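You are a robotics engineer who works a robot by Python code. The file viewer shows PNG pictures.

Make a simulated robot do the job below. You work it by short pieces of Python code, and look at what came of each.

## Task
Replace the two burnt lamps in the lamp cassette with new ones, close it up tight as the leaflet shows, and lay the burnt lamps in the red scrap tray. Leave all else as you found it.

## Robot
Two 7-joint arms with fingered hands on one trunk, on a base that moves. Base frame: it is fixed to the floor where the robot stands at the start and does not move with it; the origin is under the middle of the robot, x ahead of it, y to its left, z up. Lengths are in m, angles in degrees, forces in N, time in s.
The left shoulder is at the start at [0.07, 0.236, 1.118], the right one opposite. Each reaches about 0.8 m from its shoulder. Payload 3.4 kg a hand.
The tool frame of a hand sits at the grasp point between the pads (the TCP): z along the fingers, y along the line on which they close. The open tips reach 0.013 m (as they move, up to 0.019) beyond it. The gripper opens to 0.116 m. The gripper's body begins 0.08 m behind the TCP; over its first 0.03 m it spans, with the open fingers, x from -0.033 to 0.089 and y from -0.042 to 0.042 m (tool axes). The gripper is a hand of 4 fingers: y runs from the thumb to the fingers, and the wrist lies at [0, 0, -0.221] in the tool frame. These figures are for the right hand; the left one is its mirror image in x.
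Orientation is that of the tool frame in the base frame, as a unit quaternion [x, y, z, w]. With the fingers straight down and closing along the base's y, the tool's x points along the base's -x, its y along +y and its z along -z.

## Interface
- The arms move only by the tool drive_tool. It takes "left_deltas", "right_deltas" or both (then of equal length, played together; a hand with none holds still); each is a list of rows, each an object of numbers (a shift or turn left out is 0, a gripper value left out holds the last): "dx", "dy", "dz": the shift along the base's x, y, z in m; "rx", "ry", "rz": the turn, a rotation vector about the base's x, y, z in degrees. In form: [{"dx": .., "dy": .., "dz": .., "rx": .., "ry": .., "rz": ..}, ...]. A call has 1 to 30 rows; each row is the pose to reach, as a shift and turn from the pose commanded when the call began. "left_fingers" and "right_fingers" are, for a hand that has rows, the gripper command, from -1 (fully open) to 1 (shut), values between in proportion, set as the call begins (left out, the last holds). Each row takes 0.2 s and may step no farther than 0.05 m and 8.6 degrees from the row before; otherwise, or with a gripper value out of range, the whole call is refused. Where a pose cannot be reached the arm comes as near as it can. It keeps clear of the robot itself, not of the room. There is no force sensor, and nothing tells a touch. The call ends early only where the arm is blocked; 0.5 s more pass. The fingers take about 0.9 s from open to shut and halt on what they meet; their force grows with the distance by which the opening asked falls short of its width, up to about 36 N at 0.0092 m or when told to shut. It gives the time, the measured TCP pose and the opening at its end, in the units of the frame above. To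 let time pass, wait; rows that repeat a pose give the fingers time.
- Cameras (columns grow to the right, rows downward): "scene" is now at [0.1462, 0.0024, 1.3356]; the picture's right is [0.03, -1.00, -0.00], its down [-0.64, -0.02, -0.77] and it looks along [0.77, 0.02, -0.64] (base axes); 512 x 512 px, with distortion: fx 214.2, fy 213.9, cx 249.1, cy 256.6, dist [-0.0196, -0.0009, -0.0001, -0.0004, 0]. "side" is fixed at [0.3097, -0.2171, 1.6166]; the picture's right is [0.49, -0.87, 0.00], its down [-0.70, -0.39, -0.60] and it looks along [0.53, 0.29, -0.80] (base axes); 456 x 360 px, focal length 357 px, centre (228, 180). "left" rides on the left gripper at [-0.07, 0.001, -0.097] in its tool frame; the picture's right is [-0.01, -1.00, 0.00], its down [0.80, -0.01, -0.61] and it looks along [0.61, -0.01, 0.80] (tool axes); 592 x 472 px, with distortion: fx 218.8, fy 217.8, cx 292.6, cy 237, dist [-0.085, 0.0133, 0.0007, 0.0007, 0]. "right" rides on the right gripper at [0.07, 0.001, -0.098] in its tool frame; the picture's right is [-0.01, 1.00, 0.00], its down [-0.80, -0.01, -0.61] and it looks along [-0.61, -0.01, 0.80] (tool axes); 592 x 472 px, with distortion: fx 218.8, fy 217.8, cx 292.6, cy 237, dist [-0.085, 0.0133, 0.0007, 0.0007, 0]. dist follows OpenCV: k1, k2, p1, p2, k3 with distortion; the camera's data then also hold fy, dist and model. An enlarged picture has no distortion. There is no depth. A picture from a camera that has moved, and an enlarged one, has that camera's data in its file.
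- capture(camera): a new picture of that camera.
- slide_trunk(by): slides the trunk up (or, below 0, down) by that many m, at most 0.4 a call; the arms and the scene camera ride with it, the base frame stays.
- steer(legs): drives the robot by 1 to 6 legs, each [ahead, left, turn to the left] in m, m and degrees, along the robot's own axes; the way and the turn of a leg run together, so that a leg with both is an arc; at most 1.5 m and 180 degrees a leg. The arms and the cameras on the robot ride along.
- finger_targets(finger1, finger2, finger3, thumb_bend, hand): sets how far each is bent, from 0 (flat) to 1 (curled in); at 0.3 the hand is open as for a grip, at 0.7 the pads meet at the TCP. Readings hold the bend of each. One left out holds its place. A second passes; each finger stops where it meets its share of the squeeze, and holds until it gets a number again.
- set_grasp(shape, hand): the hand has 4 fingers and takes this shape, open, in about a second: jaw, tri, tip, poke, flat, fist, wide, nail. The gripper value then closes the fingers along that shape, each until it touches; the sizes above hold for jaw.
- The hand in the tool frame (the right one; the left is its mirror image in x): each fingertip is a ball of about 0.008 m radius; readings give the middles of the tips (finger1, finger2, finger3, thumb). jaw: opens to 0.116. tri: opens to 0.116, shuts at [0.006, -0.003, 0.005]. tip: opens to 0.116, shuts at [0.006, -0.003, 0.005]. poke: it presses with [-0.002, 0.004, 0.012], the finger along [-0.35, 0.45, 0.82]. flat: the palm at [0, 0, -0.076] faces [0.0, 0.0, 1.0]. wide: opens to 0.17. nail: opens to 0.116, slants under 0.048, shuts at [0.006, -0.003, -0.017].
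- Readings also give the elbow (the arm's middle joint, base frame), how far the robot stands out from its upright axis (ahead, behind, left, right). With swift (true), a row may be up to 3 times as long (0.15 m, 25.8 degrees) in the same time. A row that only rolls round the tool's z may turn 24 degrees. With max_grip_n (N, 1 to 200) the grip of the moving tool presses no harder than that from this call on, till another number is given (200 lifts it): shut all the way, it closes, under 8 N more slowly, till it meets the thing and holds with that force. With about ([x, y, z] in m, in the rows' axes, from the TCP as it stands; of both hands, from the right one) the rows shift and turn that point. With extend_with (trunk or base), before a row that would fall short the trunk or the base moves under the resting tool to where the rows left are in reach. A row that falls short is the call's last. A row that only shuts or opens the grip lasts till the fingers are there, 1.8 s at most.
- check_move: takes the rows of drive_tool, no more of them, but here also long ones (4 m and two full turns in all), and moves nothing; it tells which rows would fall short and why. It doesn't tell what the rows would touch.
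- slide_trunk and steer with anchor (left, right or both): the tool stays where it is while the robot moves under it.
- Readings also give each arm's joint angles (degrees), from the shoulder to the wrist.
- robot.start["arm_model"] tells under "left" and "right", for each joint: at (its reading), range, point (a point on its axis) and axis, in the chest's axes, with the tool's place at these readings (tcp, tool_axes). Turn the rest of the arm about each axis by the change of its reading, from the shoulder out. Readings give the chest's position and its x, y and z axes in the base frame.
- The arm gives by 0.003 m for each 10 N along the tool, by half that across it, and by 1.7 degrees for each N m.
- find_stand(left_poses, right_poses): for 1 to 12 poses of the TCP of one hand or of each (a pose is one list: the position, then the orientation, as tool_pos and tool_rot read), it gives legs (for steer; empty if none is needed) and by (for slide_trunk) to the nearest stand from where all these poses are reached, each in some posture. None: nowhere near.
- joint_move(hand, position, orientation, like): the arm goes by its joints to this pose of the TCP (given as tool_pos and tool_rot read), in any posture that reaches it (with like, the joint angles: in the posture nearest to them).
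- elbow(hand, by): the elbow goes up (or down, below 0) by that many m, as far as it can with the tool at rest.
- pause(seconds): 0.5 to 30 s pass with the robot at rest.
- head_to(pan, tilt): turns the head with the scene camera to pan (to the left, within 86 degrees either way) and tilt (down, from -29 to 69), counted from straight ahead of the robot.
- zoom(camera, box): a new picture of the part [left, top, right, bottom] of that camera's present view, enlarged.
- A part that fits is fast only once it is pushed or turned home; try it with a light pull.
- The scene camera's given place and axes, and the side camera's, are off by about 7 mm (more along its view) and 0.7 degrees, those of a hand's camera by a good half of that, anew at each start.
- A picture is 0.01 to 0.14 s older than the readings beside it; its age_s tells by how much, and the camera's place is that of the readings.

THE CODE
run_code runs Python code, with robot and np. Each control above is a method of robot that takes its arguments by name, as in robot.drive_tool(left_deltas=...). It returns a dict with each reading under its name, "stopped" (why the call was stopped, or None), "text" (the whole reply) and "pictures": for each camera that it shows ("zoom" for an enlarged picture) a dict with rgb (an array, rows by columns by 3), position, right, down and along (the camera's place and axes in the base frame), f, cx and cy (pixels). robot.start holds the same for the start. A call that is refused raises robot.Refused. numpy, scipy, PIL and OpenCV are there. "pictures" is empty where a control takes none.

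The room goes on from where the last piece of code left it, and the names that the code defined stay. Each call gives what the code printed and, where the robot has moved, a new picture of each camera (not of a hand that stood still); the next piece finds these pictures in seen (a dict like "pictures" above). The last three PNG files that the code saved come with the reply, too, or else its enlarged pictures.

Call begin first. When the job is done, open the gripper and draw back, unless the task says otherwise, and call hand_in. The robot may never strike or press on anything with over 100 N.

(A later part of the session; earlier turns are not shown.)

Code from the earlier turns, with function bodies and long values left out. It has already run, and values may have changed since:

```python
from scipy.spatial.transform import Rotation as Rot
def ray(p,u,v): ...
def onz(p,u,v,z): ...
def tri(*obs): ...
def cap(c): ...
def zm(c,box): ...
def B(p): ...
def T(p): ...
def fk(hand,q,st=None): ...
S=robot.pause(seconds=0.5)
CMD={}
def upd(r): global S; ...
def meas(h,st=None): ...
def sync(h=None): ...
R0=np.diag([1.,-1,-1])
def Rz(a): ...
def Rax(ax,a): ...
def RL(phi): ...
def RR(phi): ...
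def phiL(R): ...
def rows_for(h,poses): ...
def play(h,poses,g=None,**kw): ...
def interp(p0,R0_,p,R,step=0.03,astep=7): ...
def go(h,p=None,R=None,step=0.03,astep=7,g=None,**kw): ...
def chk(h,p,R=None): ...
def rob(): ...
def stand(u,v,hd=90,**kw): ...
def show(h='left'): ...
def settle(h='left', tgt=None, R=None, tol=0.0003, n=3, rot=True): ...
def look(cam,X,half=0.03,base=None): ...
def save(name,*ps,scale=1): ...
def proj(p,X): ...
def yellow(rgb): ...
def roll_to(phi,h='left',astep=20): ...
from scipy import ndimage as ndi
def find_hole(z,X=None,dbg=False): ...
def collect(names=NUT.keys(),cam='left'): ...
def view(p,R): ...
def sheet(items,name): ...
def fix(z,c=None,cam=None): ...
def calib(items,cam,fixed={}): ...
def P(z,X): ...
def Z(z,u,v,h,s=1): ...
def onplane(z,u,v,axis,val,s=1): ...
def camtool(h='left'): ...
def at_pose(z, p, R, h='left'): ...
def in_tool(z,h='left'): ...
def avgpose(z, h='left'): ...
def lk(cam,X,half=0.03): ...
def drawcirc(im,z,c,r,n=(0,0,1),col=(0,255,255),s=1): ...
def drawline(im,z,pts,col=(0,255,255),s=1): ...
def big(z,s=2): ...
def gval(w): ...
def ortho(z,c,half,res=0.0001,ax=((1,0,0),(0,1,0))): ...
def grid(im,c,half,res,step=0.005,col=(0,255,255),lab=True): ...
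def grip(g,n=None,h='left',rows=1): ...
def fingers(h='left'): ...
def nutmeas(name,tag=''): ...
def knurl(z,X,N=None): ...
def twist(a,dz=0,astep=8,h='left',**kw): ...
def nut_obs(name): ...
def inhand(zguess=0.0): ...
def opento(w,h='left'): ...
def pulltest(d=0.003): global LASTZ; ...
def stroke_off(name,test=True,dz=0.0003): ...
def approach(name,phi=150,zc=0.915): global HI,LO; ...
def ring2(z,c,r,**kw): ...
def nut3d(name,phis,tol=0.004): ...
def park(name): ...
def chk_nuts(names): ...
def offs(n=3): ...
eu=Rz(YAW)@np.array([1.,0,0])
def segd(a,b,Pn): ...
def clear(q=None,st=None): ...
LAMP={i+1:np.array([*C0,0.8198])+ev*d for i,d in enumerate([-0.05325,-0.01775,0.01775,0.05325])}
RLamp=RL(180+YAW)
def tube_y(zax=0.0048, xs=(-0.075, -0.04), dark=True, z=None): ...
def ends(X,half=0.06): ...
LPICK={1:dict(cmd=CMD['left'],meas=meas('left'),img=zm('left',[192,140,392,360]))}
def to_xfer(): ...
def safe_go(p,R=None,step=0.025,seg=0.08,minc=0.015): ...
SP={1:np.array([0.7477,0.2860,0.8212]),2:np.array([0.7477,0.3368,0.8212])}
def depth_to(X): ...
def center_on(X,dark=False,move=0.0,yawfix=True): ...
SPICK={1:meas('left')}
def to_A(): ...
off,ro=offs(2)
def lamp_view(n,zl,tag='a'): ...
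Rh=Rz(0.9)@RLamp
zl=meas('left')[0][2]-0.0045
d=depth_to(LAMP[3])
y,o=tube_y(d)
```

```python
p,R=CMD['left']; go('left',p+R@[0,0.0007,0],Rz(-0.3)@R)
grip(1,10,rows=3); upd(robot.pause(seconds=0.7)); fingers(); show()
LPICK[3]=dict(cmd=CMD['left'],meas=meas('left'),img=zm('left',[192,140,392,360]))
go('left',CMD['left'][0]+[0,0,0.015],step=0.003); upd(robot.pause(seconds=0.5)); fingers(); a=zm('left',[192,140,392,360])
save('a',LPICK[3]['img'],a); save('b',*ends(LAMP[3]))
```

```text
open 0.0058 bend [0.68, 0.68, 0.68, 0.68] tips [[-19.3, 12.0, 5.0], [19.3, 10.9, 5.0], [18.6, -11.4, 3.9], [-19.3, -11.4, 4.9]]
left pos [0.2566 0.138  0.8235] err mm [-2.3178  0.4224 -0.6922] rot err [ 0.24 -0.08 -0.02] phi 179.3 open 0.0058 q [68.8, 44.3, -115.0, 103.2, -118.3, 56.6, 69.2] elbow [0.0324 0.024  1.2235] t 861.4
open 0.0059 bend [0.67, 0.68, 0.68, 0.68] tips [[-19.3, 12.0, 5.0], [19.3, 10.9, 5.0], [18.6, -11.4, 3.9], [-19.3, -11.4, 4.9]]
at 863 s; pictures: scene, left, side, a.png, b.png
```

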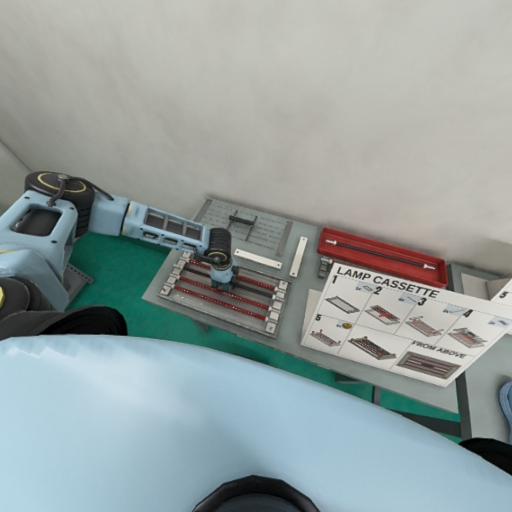

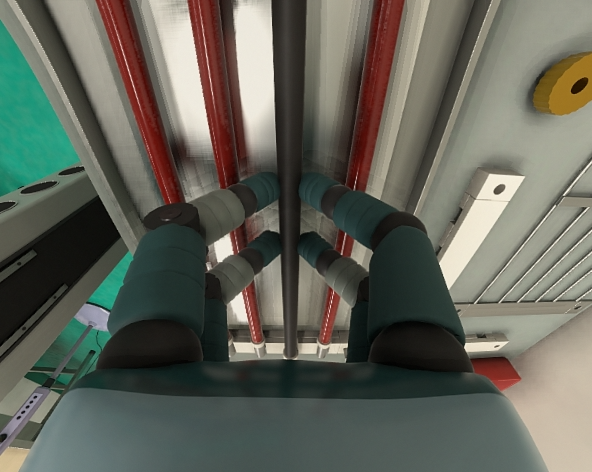

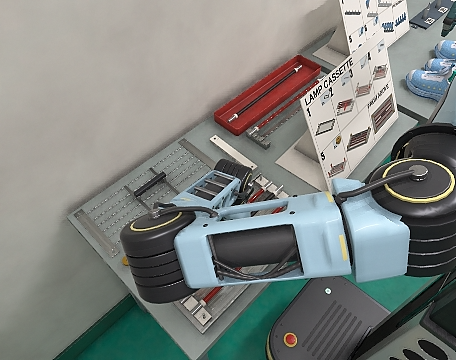

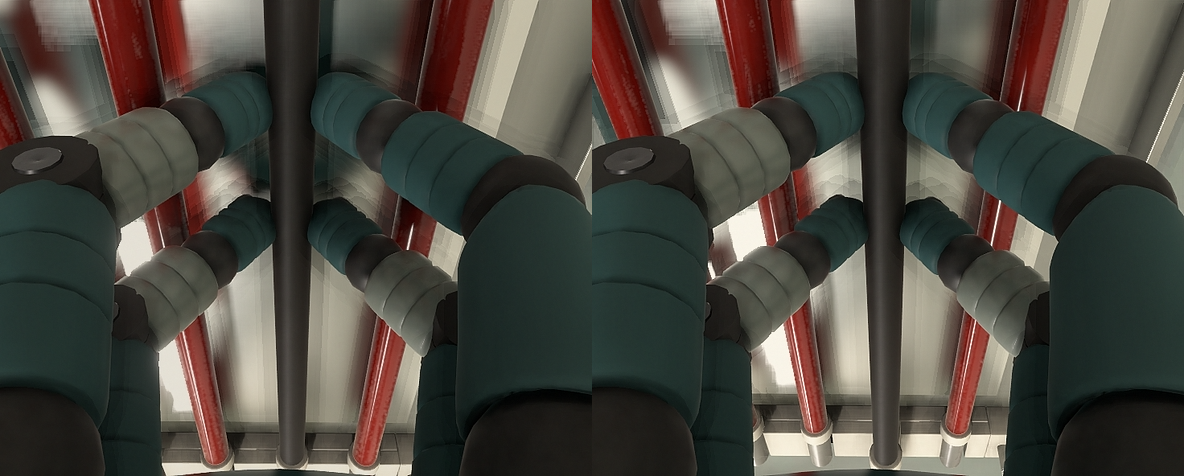

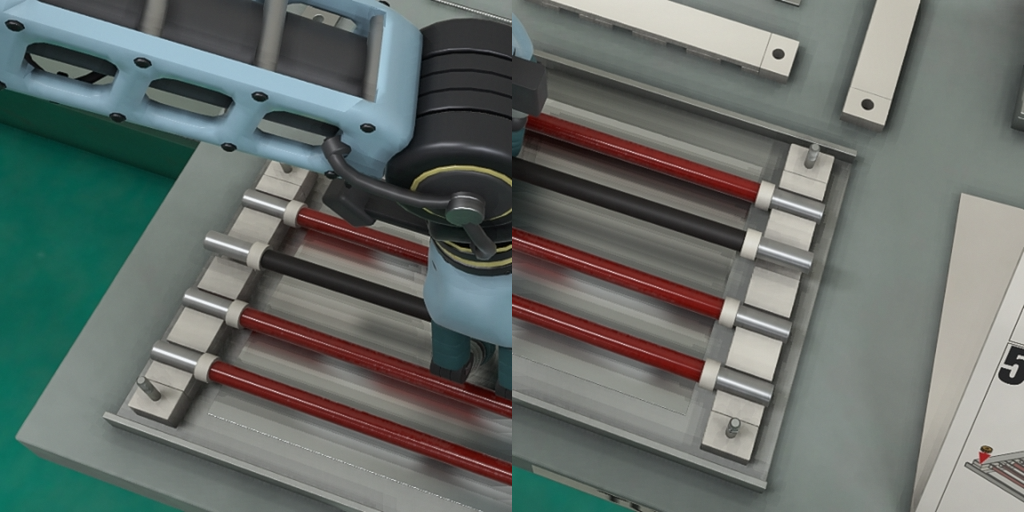

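```python
to_xfer()
(u0,v0),h0=rob(); d=Rz(-h0)@np.array([0.655-u0,-0.215-v0,0])
r=upd(robot.steer(legs=[[float(d[0]),float(d[1]),0],[0,0,float(47-h0)]],anchor='left')); print(r['stopped'])
upd(robot.head_to(pan=25,tilt=55)); upd(robot.pause(seconds=1)); sync(); print(rob()); show(); fingers()
safe_go([0.50,0.38,0.95],RLamp); safe_go([0.752,0.405,0.93]); safe_go([0.752,0.405,0.87],step=0.012); off,ro=offs(2); show()
z=lk('left',[0.70,0.42,0.82],0.06); c=np.array([0.70,0.42,0.811])
save('a',grid(ortho(z,c,(0.03,0.06),0.00015),c,(0.03,0.06),0.00015),grid(ortho(z,c+[0,0,0.023],(0.03,0.06),0.00015),c,(0.03,0.06),0.00015))
save('b',lk('side',[0.75,0.42,0.85],0.19),scale=2)
```

```text
None
(array([ 0.6623, -0.2122]), np.float64(48.400000000000006))
left pos [0.3544 0.311  0.9601] err mm [0. 0. 0.] rot err [0. 0. 0.] phi -179.6 open 0.0061 q [79.8, 124.8, -109.4, 108.8, -93.2, 61.4, 25.8] elbow [0.2645 0.056  1.3259] t 881.7
open 0.0061 bend [0.68, 0.68, 0.67, 0.68] tips [[-19.2, 11.3, 3.7], [19.2, 10.8, 4.6], [18.9, -12.3, 4.9], [-19.3, -11.4, 4.9]]
{'upper': 0.225, 'fore': 0.172, 'wrist': 0.165, 'hand': 0.14, 'wall': 0.062}
{'upper': 0.162, 'fore': 0.164, 'wrist': 0.164, 'hand': 0.147, 'wall': 0.039}
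{'upper': 0.137, 'fore': 0.133, 'wrist': 0.15, 'hand': 0.141, 'wall': 0.037}
offs [[1.1, -0.2, 0.1], [0.7, 1.2, -0.7]] [ 0.19 -0.31  0.19]
left pos [0.7529 0.4055 0.8686] err mm [ 0.8737  0.5363 -1.4   ] rot err [ 0.16 -0.33  0.15] phi 179.8 open 0.0061 q [73.9, 46.7, -106.6, 67.5, -89.8, 59.2, 64.0] elbow [0.5268 0.2634 1.2441] t 894.6
at 895 s; pictures: scene, right, left, side, a.png, b.png
```

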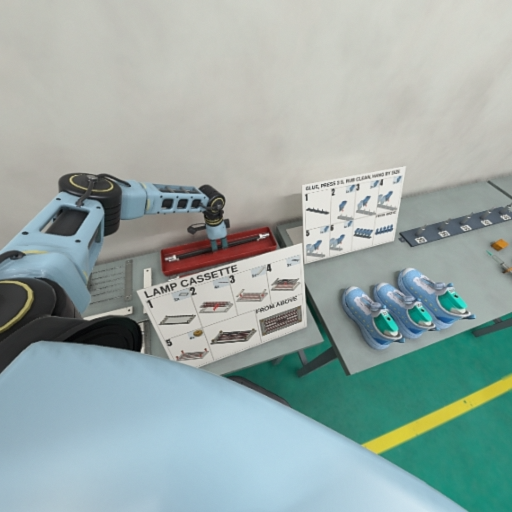

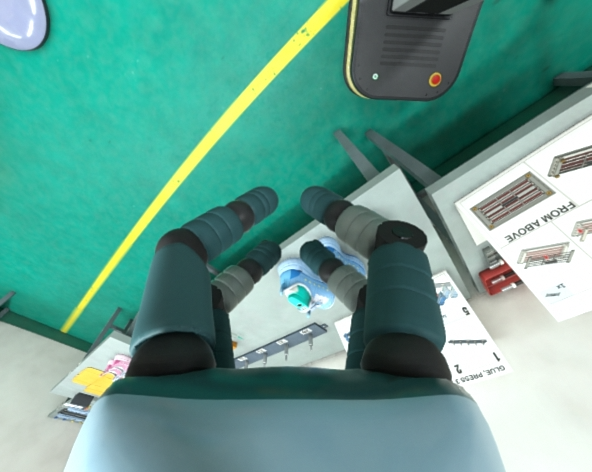

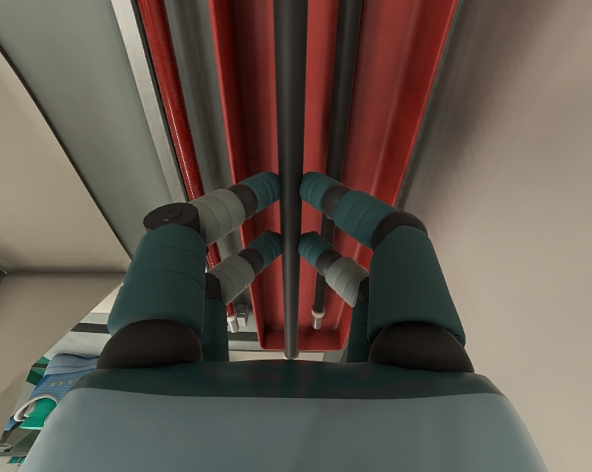

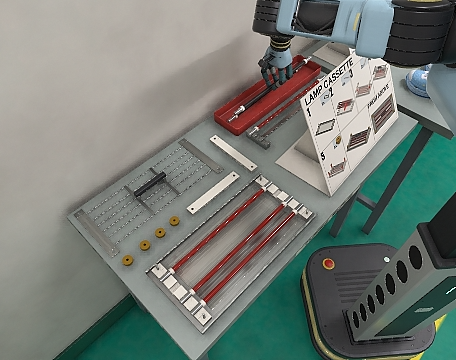

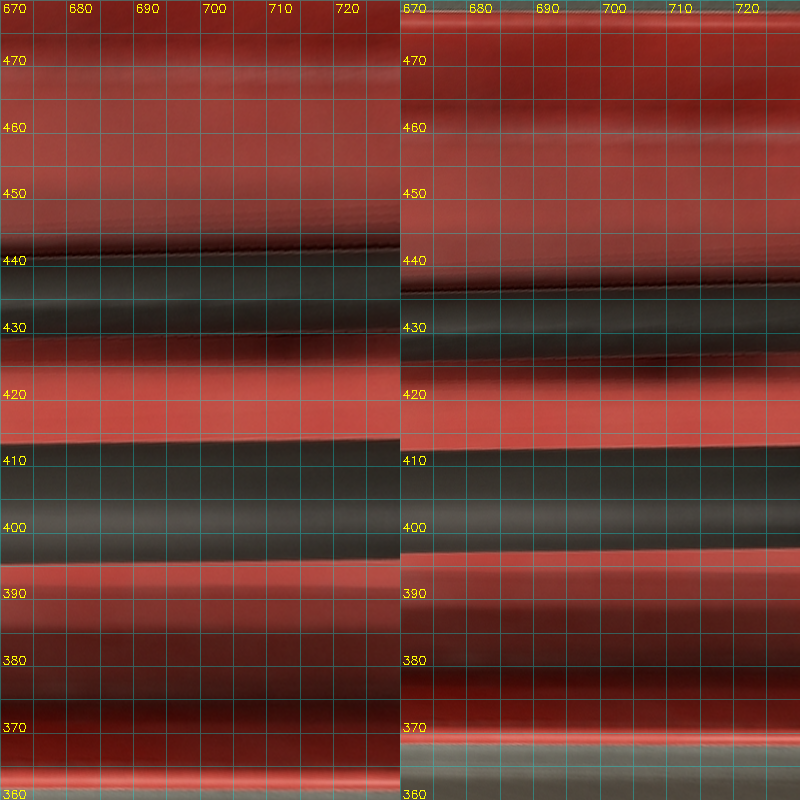

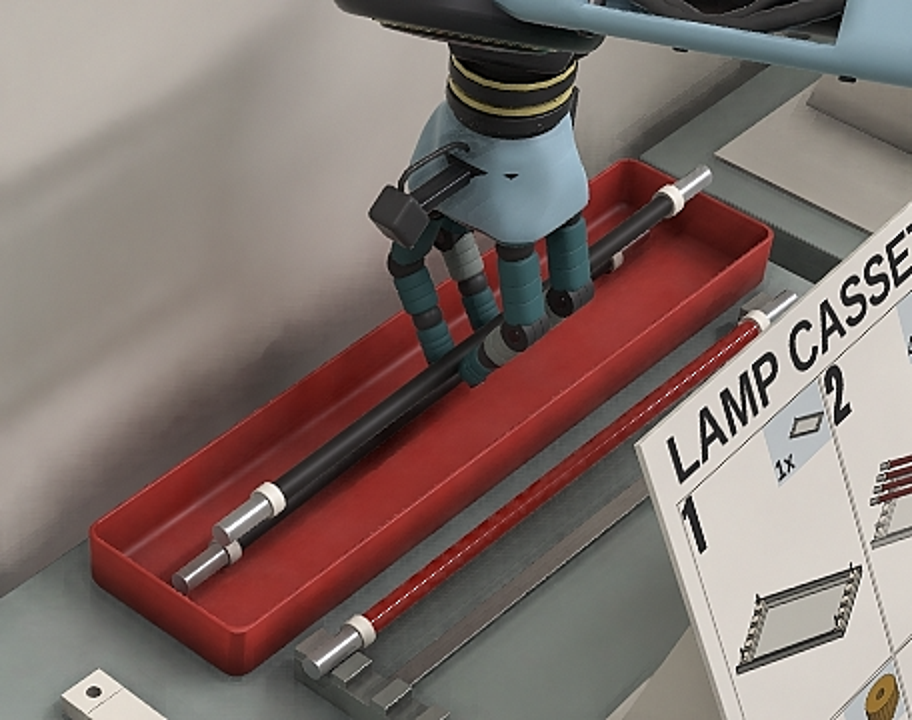

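```python
Rt=Rax(eu,-3)@RLamp
safe_go(np.array([0.7535,0.406,0.835])-off,Rt,step=0.006,minc=0.01); upd(robot.pause(seconds=0.5)); c=cap('left'); c['st']=S; off=0.5*(off+avgpose(c)[0]-CMD['left'][0]); print(off)
go('left',np.array([0.7535,0.4115,0.8172])-off,step=0.002); upd(robot.pause(seconds=0.5)); show(); a=zm('left',[192,140,392,360])
opento(0.0165); upd(robot.pause(seconds=0.5)); fingers(); b=zm('left',[192,140,392,360])
go('left',CMD['left'][0]+[0,0,0.02],step=0.004); safe_go(CMD['left'][0]+[0,-0.005,0.06],RLamp,step=0.012,minc=0.01)
save('a',a,b); save('b',lk('side',[0.75,0.42,0.82],0.19),scale=2)
```

```text
{'upper': 0.113, 'fore': 0.113, 'wrist': 0.158, 'hand': 0.142, 'wall': 0.025}
[ 0.0018  0.0005 -0.0002]
left pos [0.7527 0.4099 0.8193] err mm [ 0.9872 -1.1024  1.9115] rot err [ 0.24 -0.15 -0.09] phi 179.5 open 0.0062 q [65.9, 37.6, -103.7, 49.0, -83.2, 57.5, 52.2] elbow [0.5644 0.2516 1.2083] t 899.7
open 0.0164 bend [0.65, 0.64, 0.65, 0.64] tips [[-19.2, 16.2, 4.4], [19.2, 16.4, 5.1], [19.2, -16.0, 4.2], [-18.9, -15.7, 5.0]]
{'upper': 0.147, 'fore': 0.147, 'wrist': 0.156, 'hand': 0.146, 'wall': 0.035}
at 905 s; pictures: scene, left, side, a.png, b.png
```

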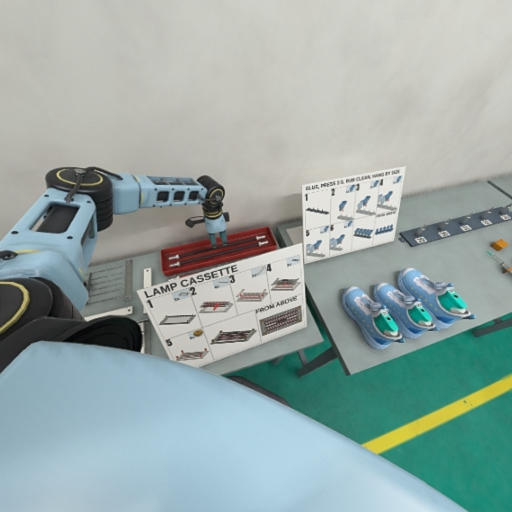

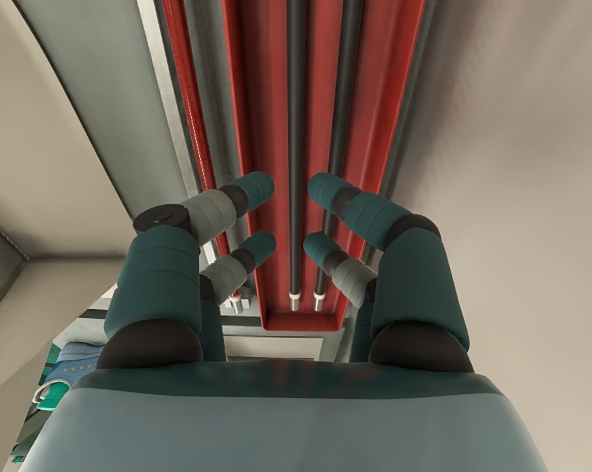

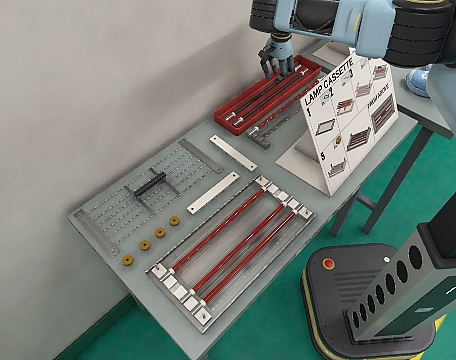

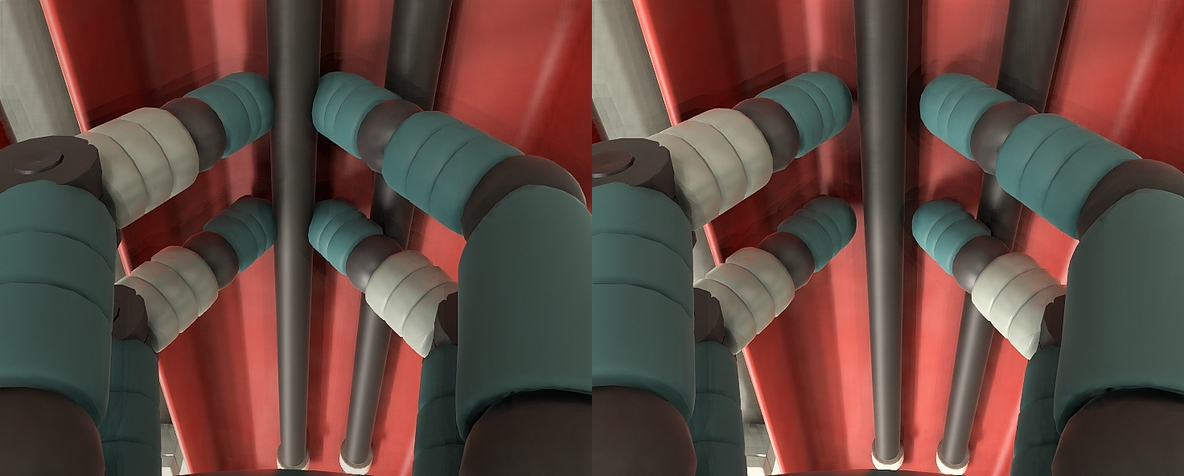

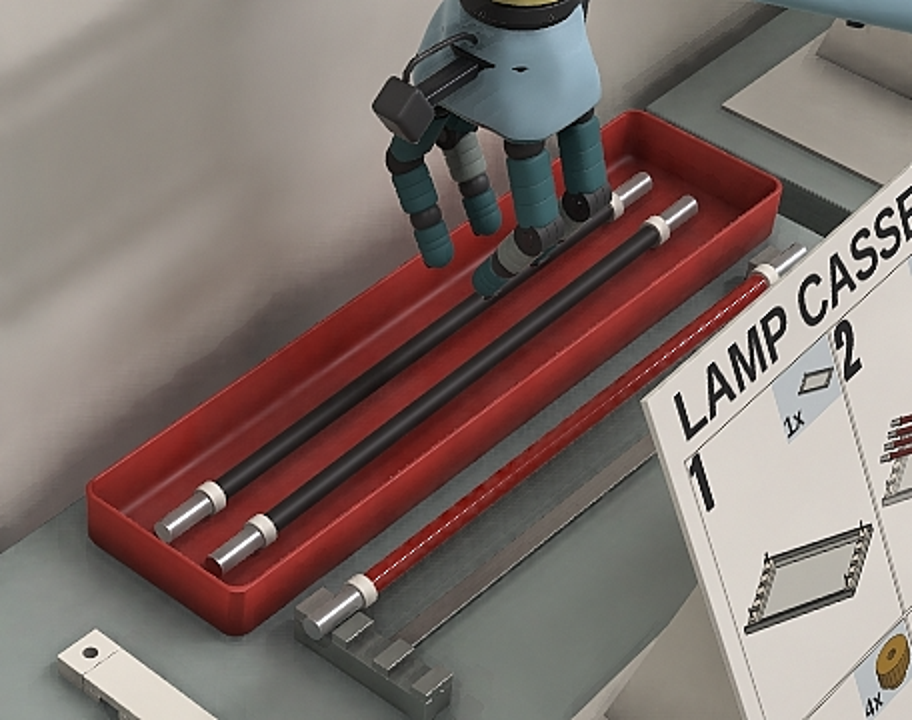

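```python
R2=Rax(eu,13)@RLamp; tz=R2[:,2]
safe_go([0.7470,0.36,0.89],RLamp); safe_go(SP[2]-tz*0.05-[0.001,0,0],R2,step=0.01,minc=0.008); upd(robot.pause(seconds=0.5)); show()
d,y,o=center_on(SP[2],move=0.025); print(clear())
d=depth_to(SP[2]); d,y,o=center_on(SP[2],move=d-0.0045); print(clear()); show(); fingers()
d=depth_to(SP[2]); y,o=tube_y(d,dark=False); print(d,y*1000)
save('a',zm('left',[192,140,392,360]),o); save('b',lk('side',[0.75,0.34,0.88],0.19),scale=2)
```

```text
{'upper': 0.153, 'fore': 0.124, 'wrist': 0.111, 'hand': 0.1, 'wall': 0.081}
{'upper': 0.149, 'fore': 0.039, 'wrist': 0.022, 'hand': 0.029, 'wall': 0.166}
left pos [0.7471 0.3256 0.8703] err mm [0.4401 0.0177 0.3815] rot err [-0.01 -0.06 -0.08] phi 179.6 open 0.0169 q [76.5, 54.2, -114.2, 99.5, -121.0, 58.8, 101.1] elbow [0.4911 0.2599 1.258 ] t 908.6
depth 0.0504 tube y [1.3  1.25 1.2 ] ang -0.19
{'upper': np.float64(0.138), 'fore': np.float64(0.04), 'wrist': np.float64(0.023), 'hand': np.float64(0.03), 'wall': np.float64(0.162)}
depth 0.0251 tube y [-0.4  -0.45 -0.45] ang -0.10
{'upper': np.float64(0.132), 'fore': np.float64(0.045), 'wrist': np.float64(0.028), 'hand': np.float64(0.035), 'wall': np.float64(0.155)}
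left pos [0.7469 0.3358 0.8261] err mm [0.1792 0.7636 0.8012] rot err [-0.01 -0.06 -0.08] phi 179.6 open 0.0169 q [72.1, 49.1, -115.9, 90.0, -121.4, 52.4, 100.5] elbow [0.5139 0.2584 1.2398] t 912.7
open 0.0169 bend [0.65, 0.64, 0.65, 0.64] tips [[-19.2, 16.2, 4.4], [19.2, 16.4, 5.1], [19.2, -16.0, 4.2], [-19.1, -16.3, 3.6]]
0.005006323450793888 [1.  1.  0.9]
at 913 s; pictures: scene, left, side, a.png, b.png
```

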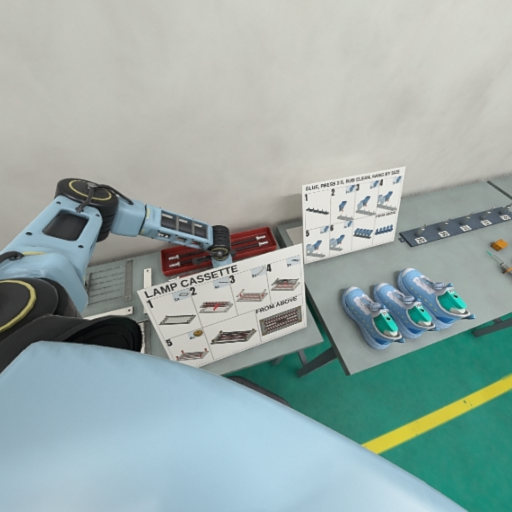

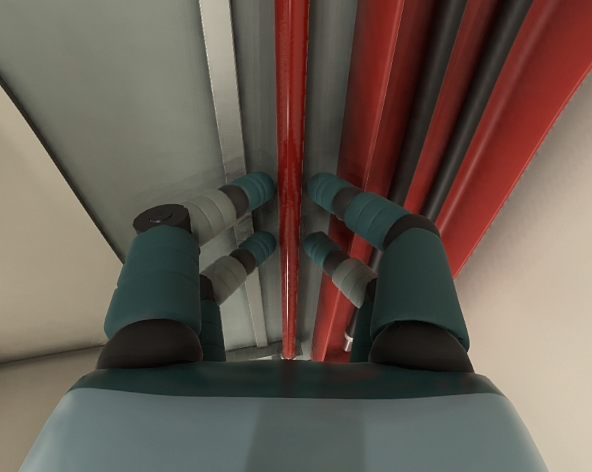

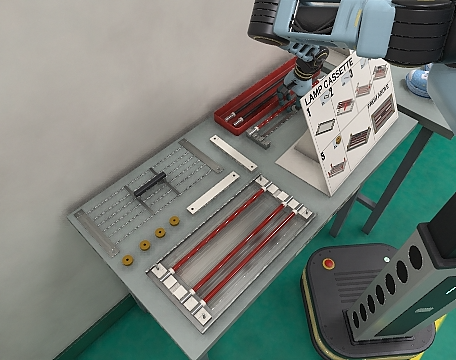

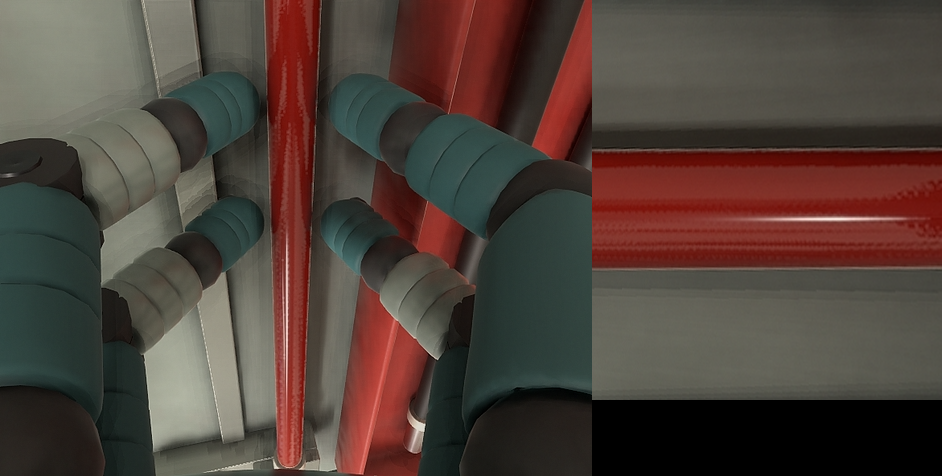

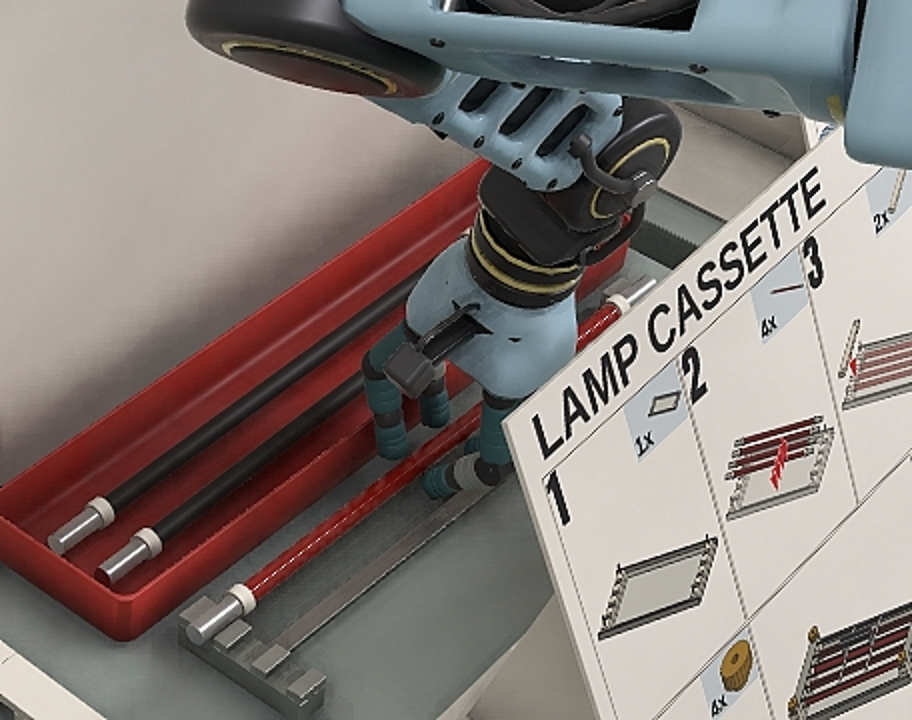

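```python
p,R=CMD['left']; go('left',p+R@[0,0.0009,0.0004]); upd(robot.pause(seconds=0.5))
grip(1,10,rows=3); upd(robot.pause(seconds=0.7)); fingers(); show(); SPICK[2]=meas('left')
a=zm('left',[192,140,392,360])
go('left',CMD['left'][0]+[0,0,0.018],step=0.003); upd(robot.pause(seconds=0.5)); b=zm('left',[192,140,392,360]); fingers()
safe_go(CMD['left'][0]+[0,0.004,0.05],RLamp,step=0.008)
y,o=tube_y(0.0045,xs=(-0.08,-0.035),dark=False); print(y*1000)
save('a',a,b,zm('left',[192,140,392,360])); save('b',lk('side',[0.72,0.34,0.85],0.19),scale=2)
```

```text
open 0.0098 bend [0.68, 0.68, 0.68, 0.66] tips [[-19.2, 11.3, 4.1], [18.8, 11.1, 5.0], [18.9, -11.6, 3.6], [-19.1, -11.9, 3.9]]
left pos [0.7475 0.3332 0.8256] err mm [ 0.7738 -0.9837  0.8934] rot err [-0.12 -0.07 -0.08] phi 179.6 open 0.0098 q [72.0, 49.0, -115.9, 90.2, -121.6, 52.5, 100.8] elbow [0.5135 0.2603 1.2361] t 915.5
open 0.0098 bend [0.68, 0.68, 0.68, 0.66] tips [[-19.2, 11.3, 4.1], [18.8, 11.1, 5.0], [18.9, -11.6, 3.6], [-19.1, -11.9, 3.9]]
{'upper': 0.157, 'fore': 0.107, 'wrist': 0.09, 'hand': 0.079, 'wall': 0.103}
[0.4  0.35 0.3 ]
at 919 s; pictures: scene, left, side, a.png, b.png
```

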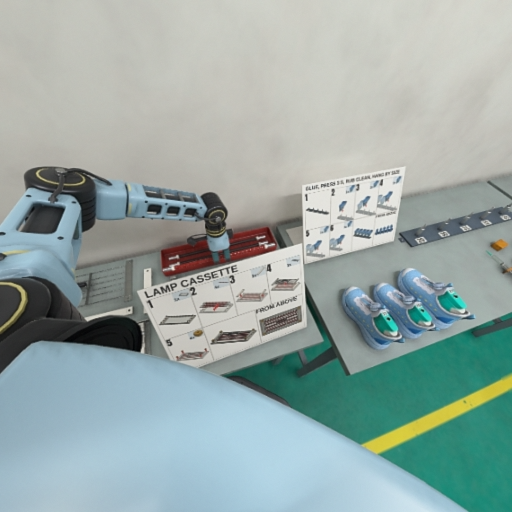

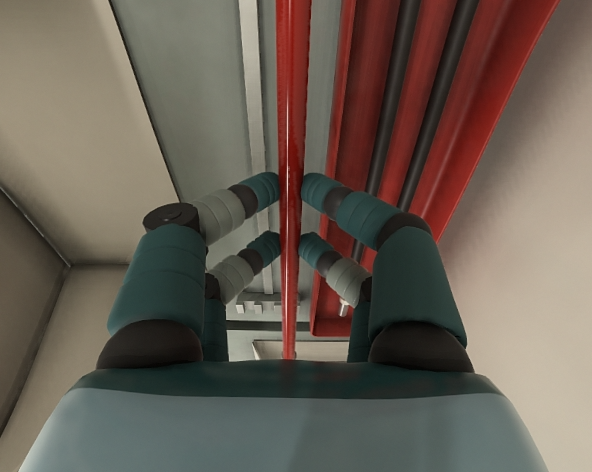

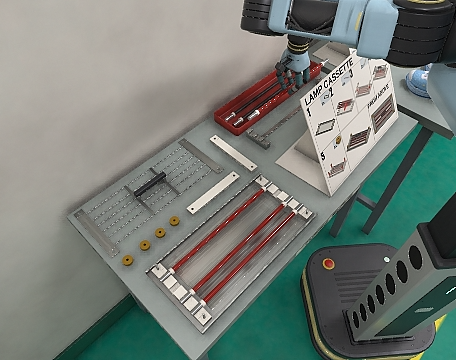

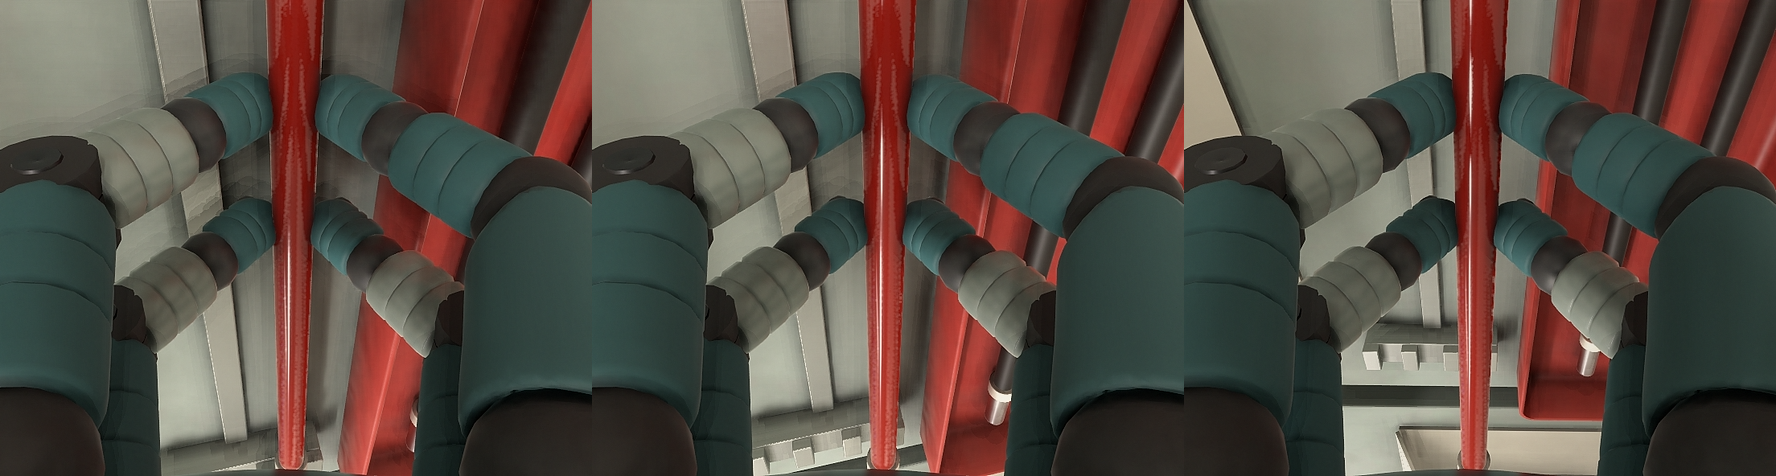

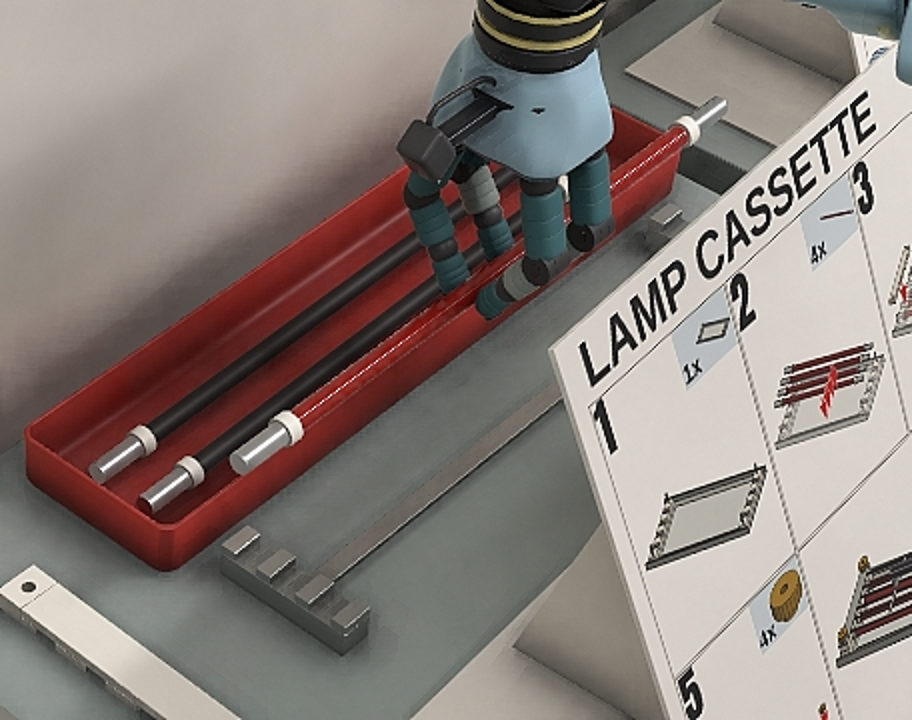

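```python
to_A()
go('left',[0.257,0.29,0.95],RLamp,step=0.025); go('left',LAMP[3]+[0,0,0.11],step=0.025); go('left',LAMP[3]+[0,0,0.04],step=0.01); off,ro=offs(3); show()
y,o=tube_y(0.0045,xs=(-0.08,-0.035),dark=False); print(y*1000)
Rh=Rot.from_rotvec(-ro).as_matrix()@RLamp
go('left',LAMP[3]+[-0.0005,0,0.0165]-off,Rh,step=0.005); upd(robot.pause(seconds=0.7)); show()
zl=meas('left')[0][2]-0.0045; lamp_view(3,zl); print(zl)
```

```text
{'upper': 0.182, 'fore': 0.131, 'wrist': 0.114, 'hand': 0.087, 'wall': 0.104}
{'upper': 0.248, 'fore': 0.194, 'wrist': 0.177, 'hand': 0.152, 'wall': 0.127}
None
(array([ 0.4438, -0.2212]), np.float64(89.8))
left pos [0.3681 0.3167 0.9592] err mm [0. 0. 0.] rot err [0. 0. 0.] phi 179.4 open 0.0103 q [83.4, 17.4, -103.8, 68.5, -90.1, 72.7, 51.8] elbow [0.1523 0.1126 1.2703] t 940.1
open 0.0103 bend [0.69, 0.68, 0.68, 0.66] tips [[-19.2, 11.3, 4.1], [18.8, 11.1, 5.0], [19.2, -11.7, 3.3], [-19.4, -11.7, 3.9]]
offs [[-1.2, -1.5, 0.1], [-1.1, -0.8, 0.0], [-1.3, -1.9, 0.6]] [ 0.06 -0.15 -0.08]
left pos [0.2554 0.1348 0.8604] err mm [-1.508  -1.7895  0.6   ] rot err [ 0.03 -0.23 -0.08] phi 179.6 open 0.0103 q [74.9, 49.6, -116.9, 112.5, -116.9, 59.6, 72.6] elbow [0.0164 0.0332 1.2463] t 950.3
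[-0.   -0.05 -0.1 ]
left pos [0.256  0.1357 0.8369] err mm [-1.6185 -2.3151  0.8639] rot err [-0.2   0.04  0.29] phi -180.0 open 0.0103 q [72.0, 46.8, -117.1, 107.9, -118.0, 57.8, 72.8] elbow [0.0258 0.0397 1.232 ] t 952.5
0.8324
at 952 s; pictures: scene, right, left, side, a.png
```

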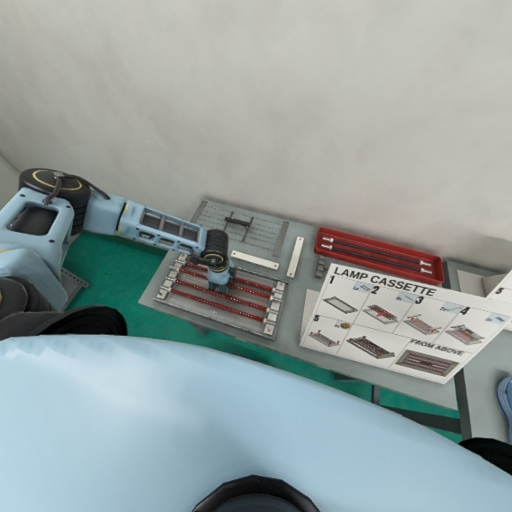

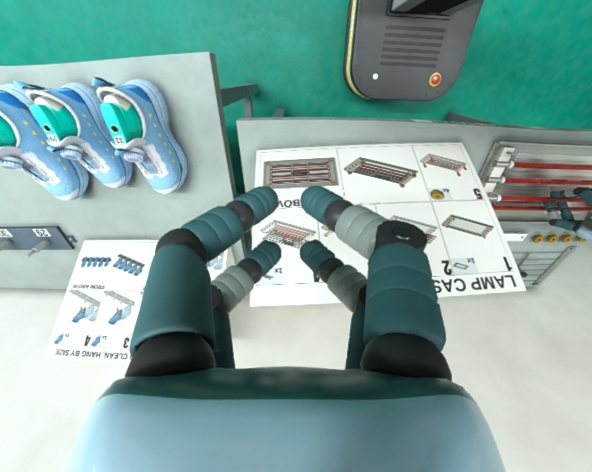

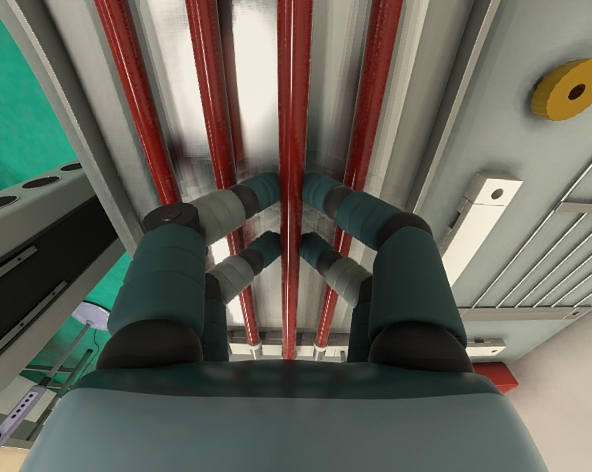

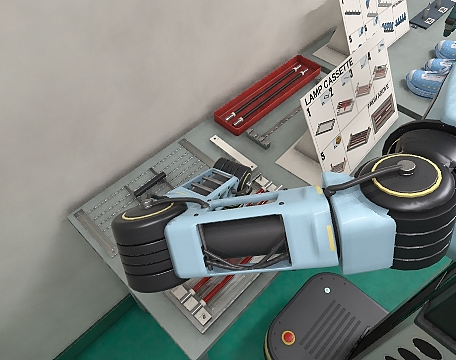

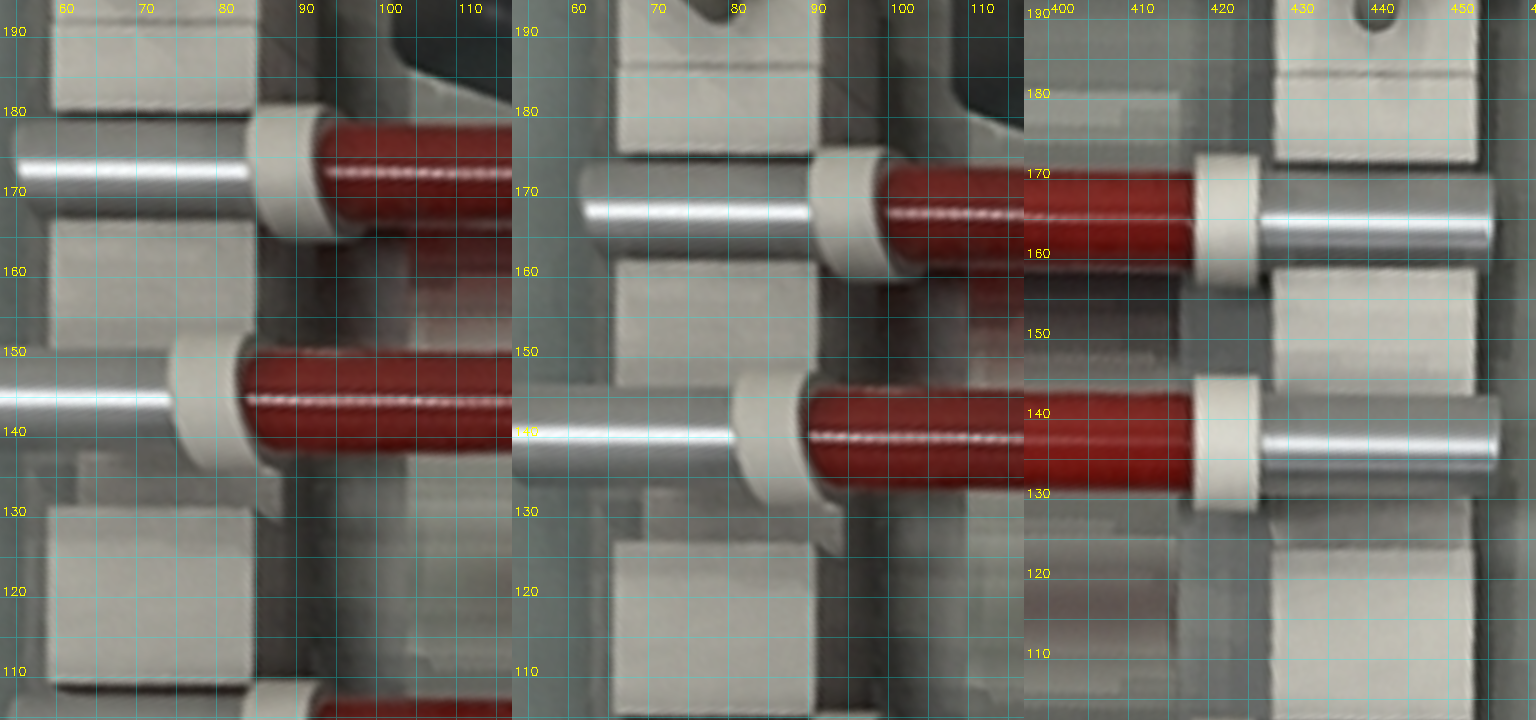

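```python
def tube_w(z,zax=0.0045):
    zt=at_pose(z,np.zeros(3),R0); res=0.00005; out=[]
    for x in (-0.075,-0.05,0.05,0.08):
        o=ortho(zt,[x,0,-zax],(0.004,0.012),res).astype(float); f=(o[...,0]-0.5*(o[...,1]+o[...,2]))/(o.sum(2)+30)
        pr=ndi.gaussian_filter1d(f.mean(1),2); g=np.gradient(pr); a=80+np.argmax(g[80:150]); b=330+np.argmax(-g[330:400])
        w=(b-a)*res; H=zax-camtool()[0][2]; out.append((x,round(w*1000,2),round((0.012-(a+b+1)/2*res)*-1000,2),round((H*0.012/w+camtool()[0][2])*1000,1)))
    return out
print(tube_w(zm('left',[192,10,392,360])))
go('left',CMD['left'][0]+[0.0002,-0.0005,-0.006],Rz(-0.2)@CMD['left'][1],step=0.002); upd(robot.pause(seconds=0.7)); show()
zl=meas('left')[0][2]+0.000; lamp_view(3,zl); print(zl)
```

```text
[(-0.075, np.float64(11.7), np.float64(-0.02), np.float64(7.1)), (-0.05, np.float64(11.6), np.float64(-0.08), np.float64(8.0)), (0.05, np.float64(11.25), np.float64(-0.25), np.float64(11.2)), (0.08, np.float64(11.3), np.float64(-0.02), np.float64(10.7))]
left pos [0.2568 0.1355 0.8328] err mm [-1.0378 -2.0162  2.7639] rot err [-0.32  0.14  0.04] phi 179.6 open 0.0103 q [71.3, 46.3, -117.2, 107.2, -118.3, 57.3, 72.5] elbow [0.0269 0.0394 1.2304] t 954.3
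0.8328
at 954 s; pictures: scene, left, side, a.png
```

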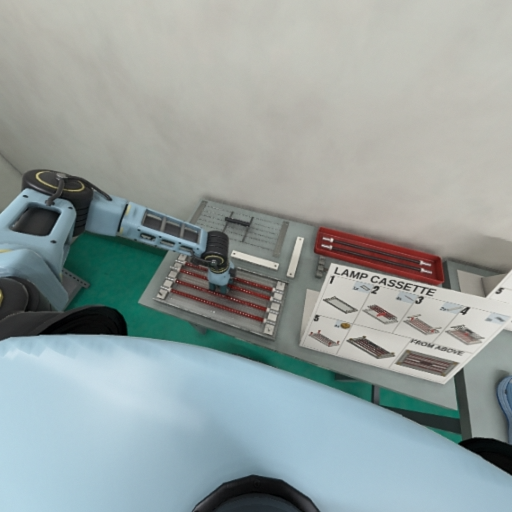

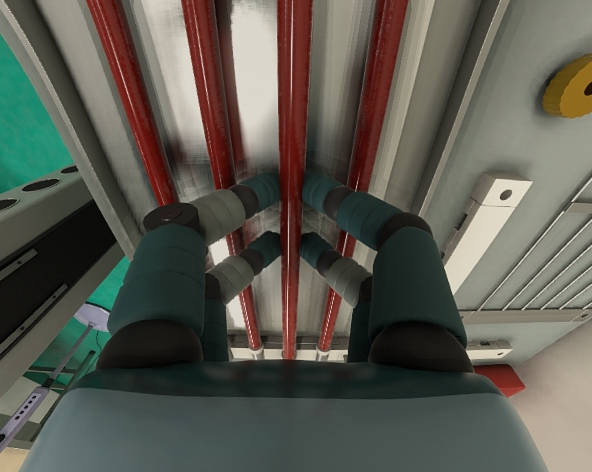

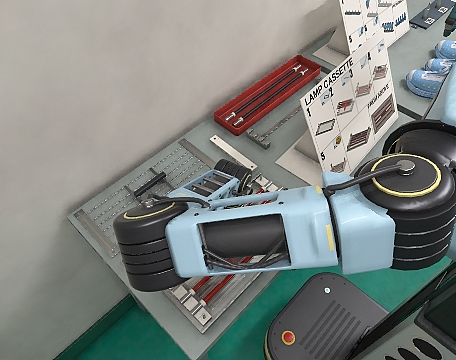

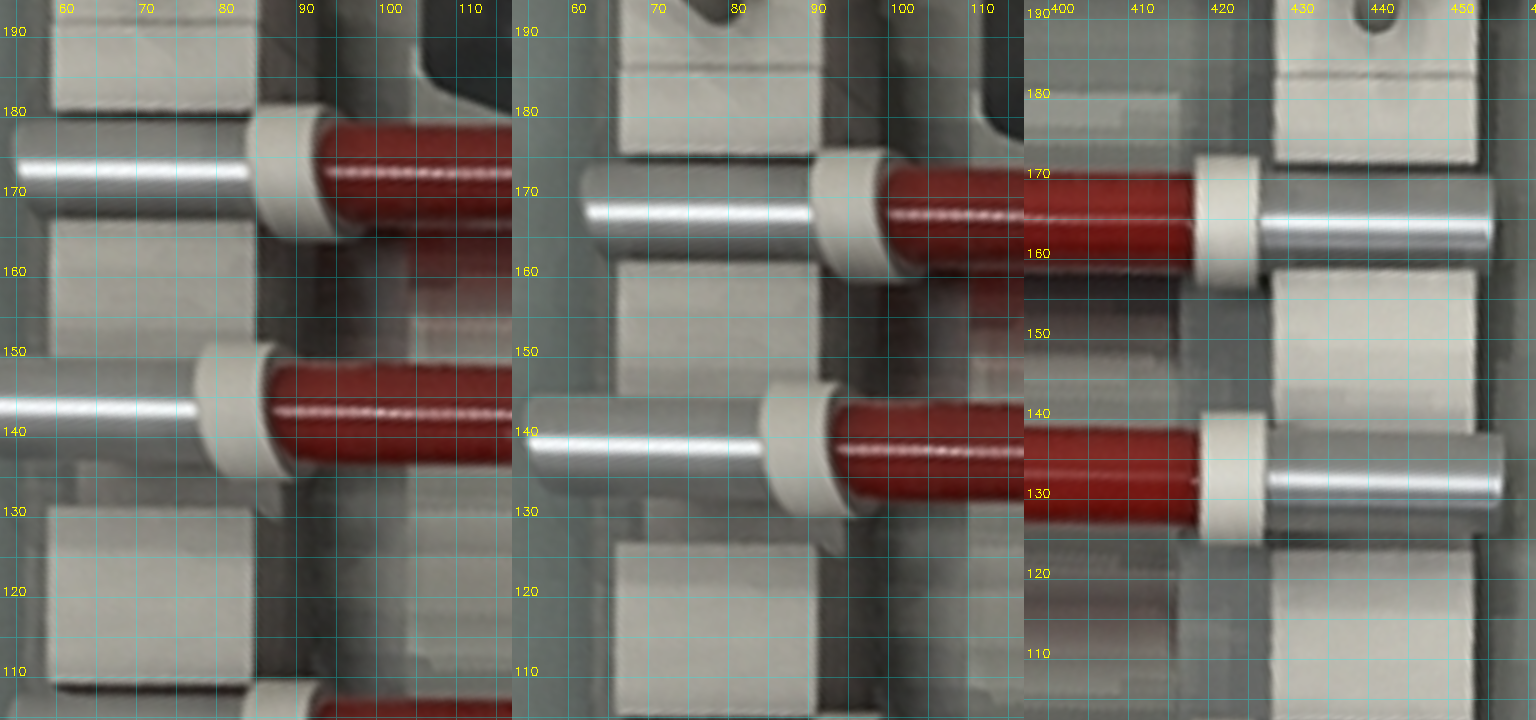

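```python
go('left',CMD['left'][0]+[-0.0004,0.0003,-0.004],Rz(0.25)@CMD['left'][1],step=0.002); go('left',CMD['left'][0]+[0,0,-0.0055],step=0.002); upd(robot.pause(seconds=0.7)); show(); fingers()
lamp_view(3,0.8198); save('b',zm('left',[192,140,392,360]))
```

```text
left pos [0.2549 0.1362 0.8235] err mm [-2.4977 -1.5809  2.9639] rot err [-0.21  0.16 -0.34] phi 179.4 open 0.0104 q [70.1, 45.6, -117.4, 105.4, -118.8, 56.2, 72.1] elbow [0.0306 0.0401 1.2272] t 956.8
open 0.0104 bend [0.69, 0.68, 0.68, 0.66] tips [[-19.2, 11.3, 4.1], [18.8, 11.1, 5.0], [19.4, -11.1, 4.5], [-19.3, -11.0, 4.1]]
at 957 s; pictures: scene, left, side, a.png, b.png
```

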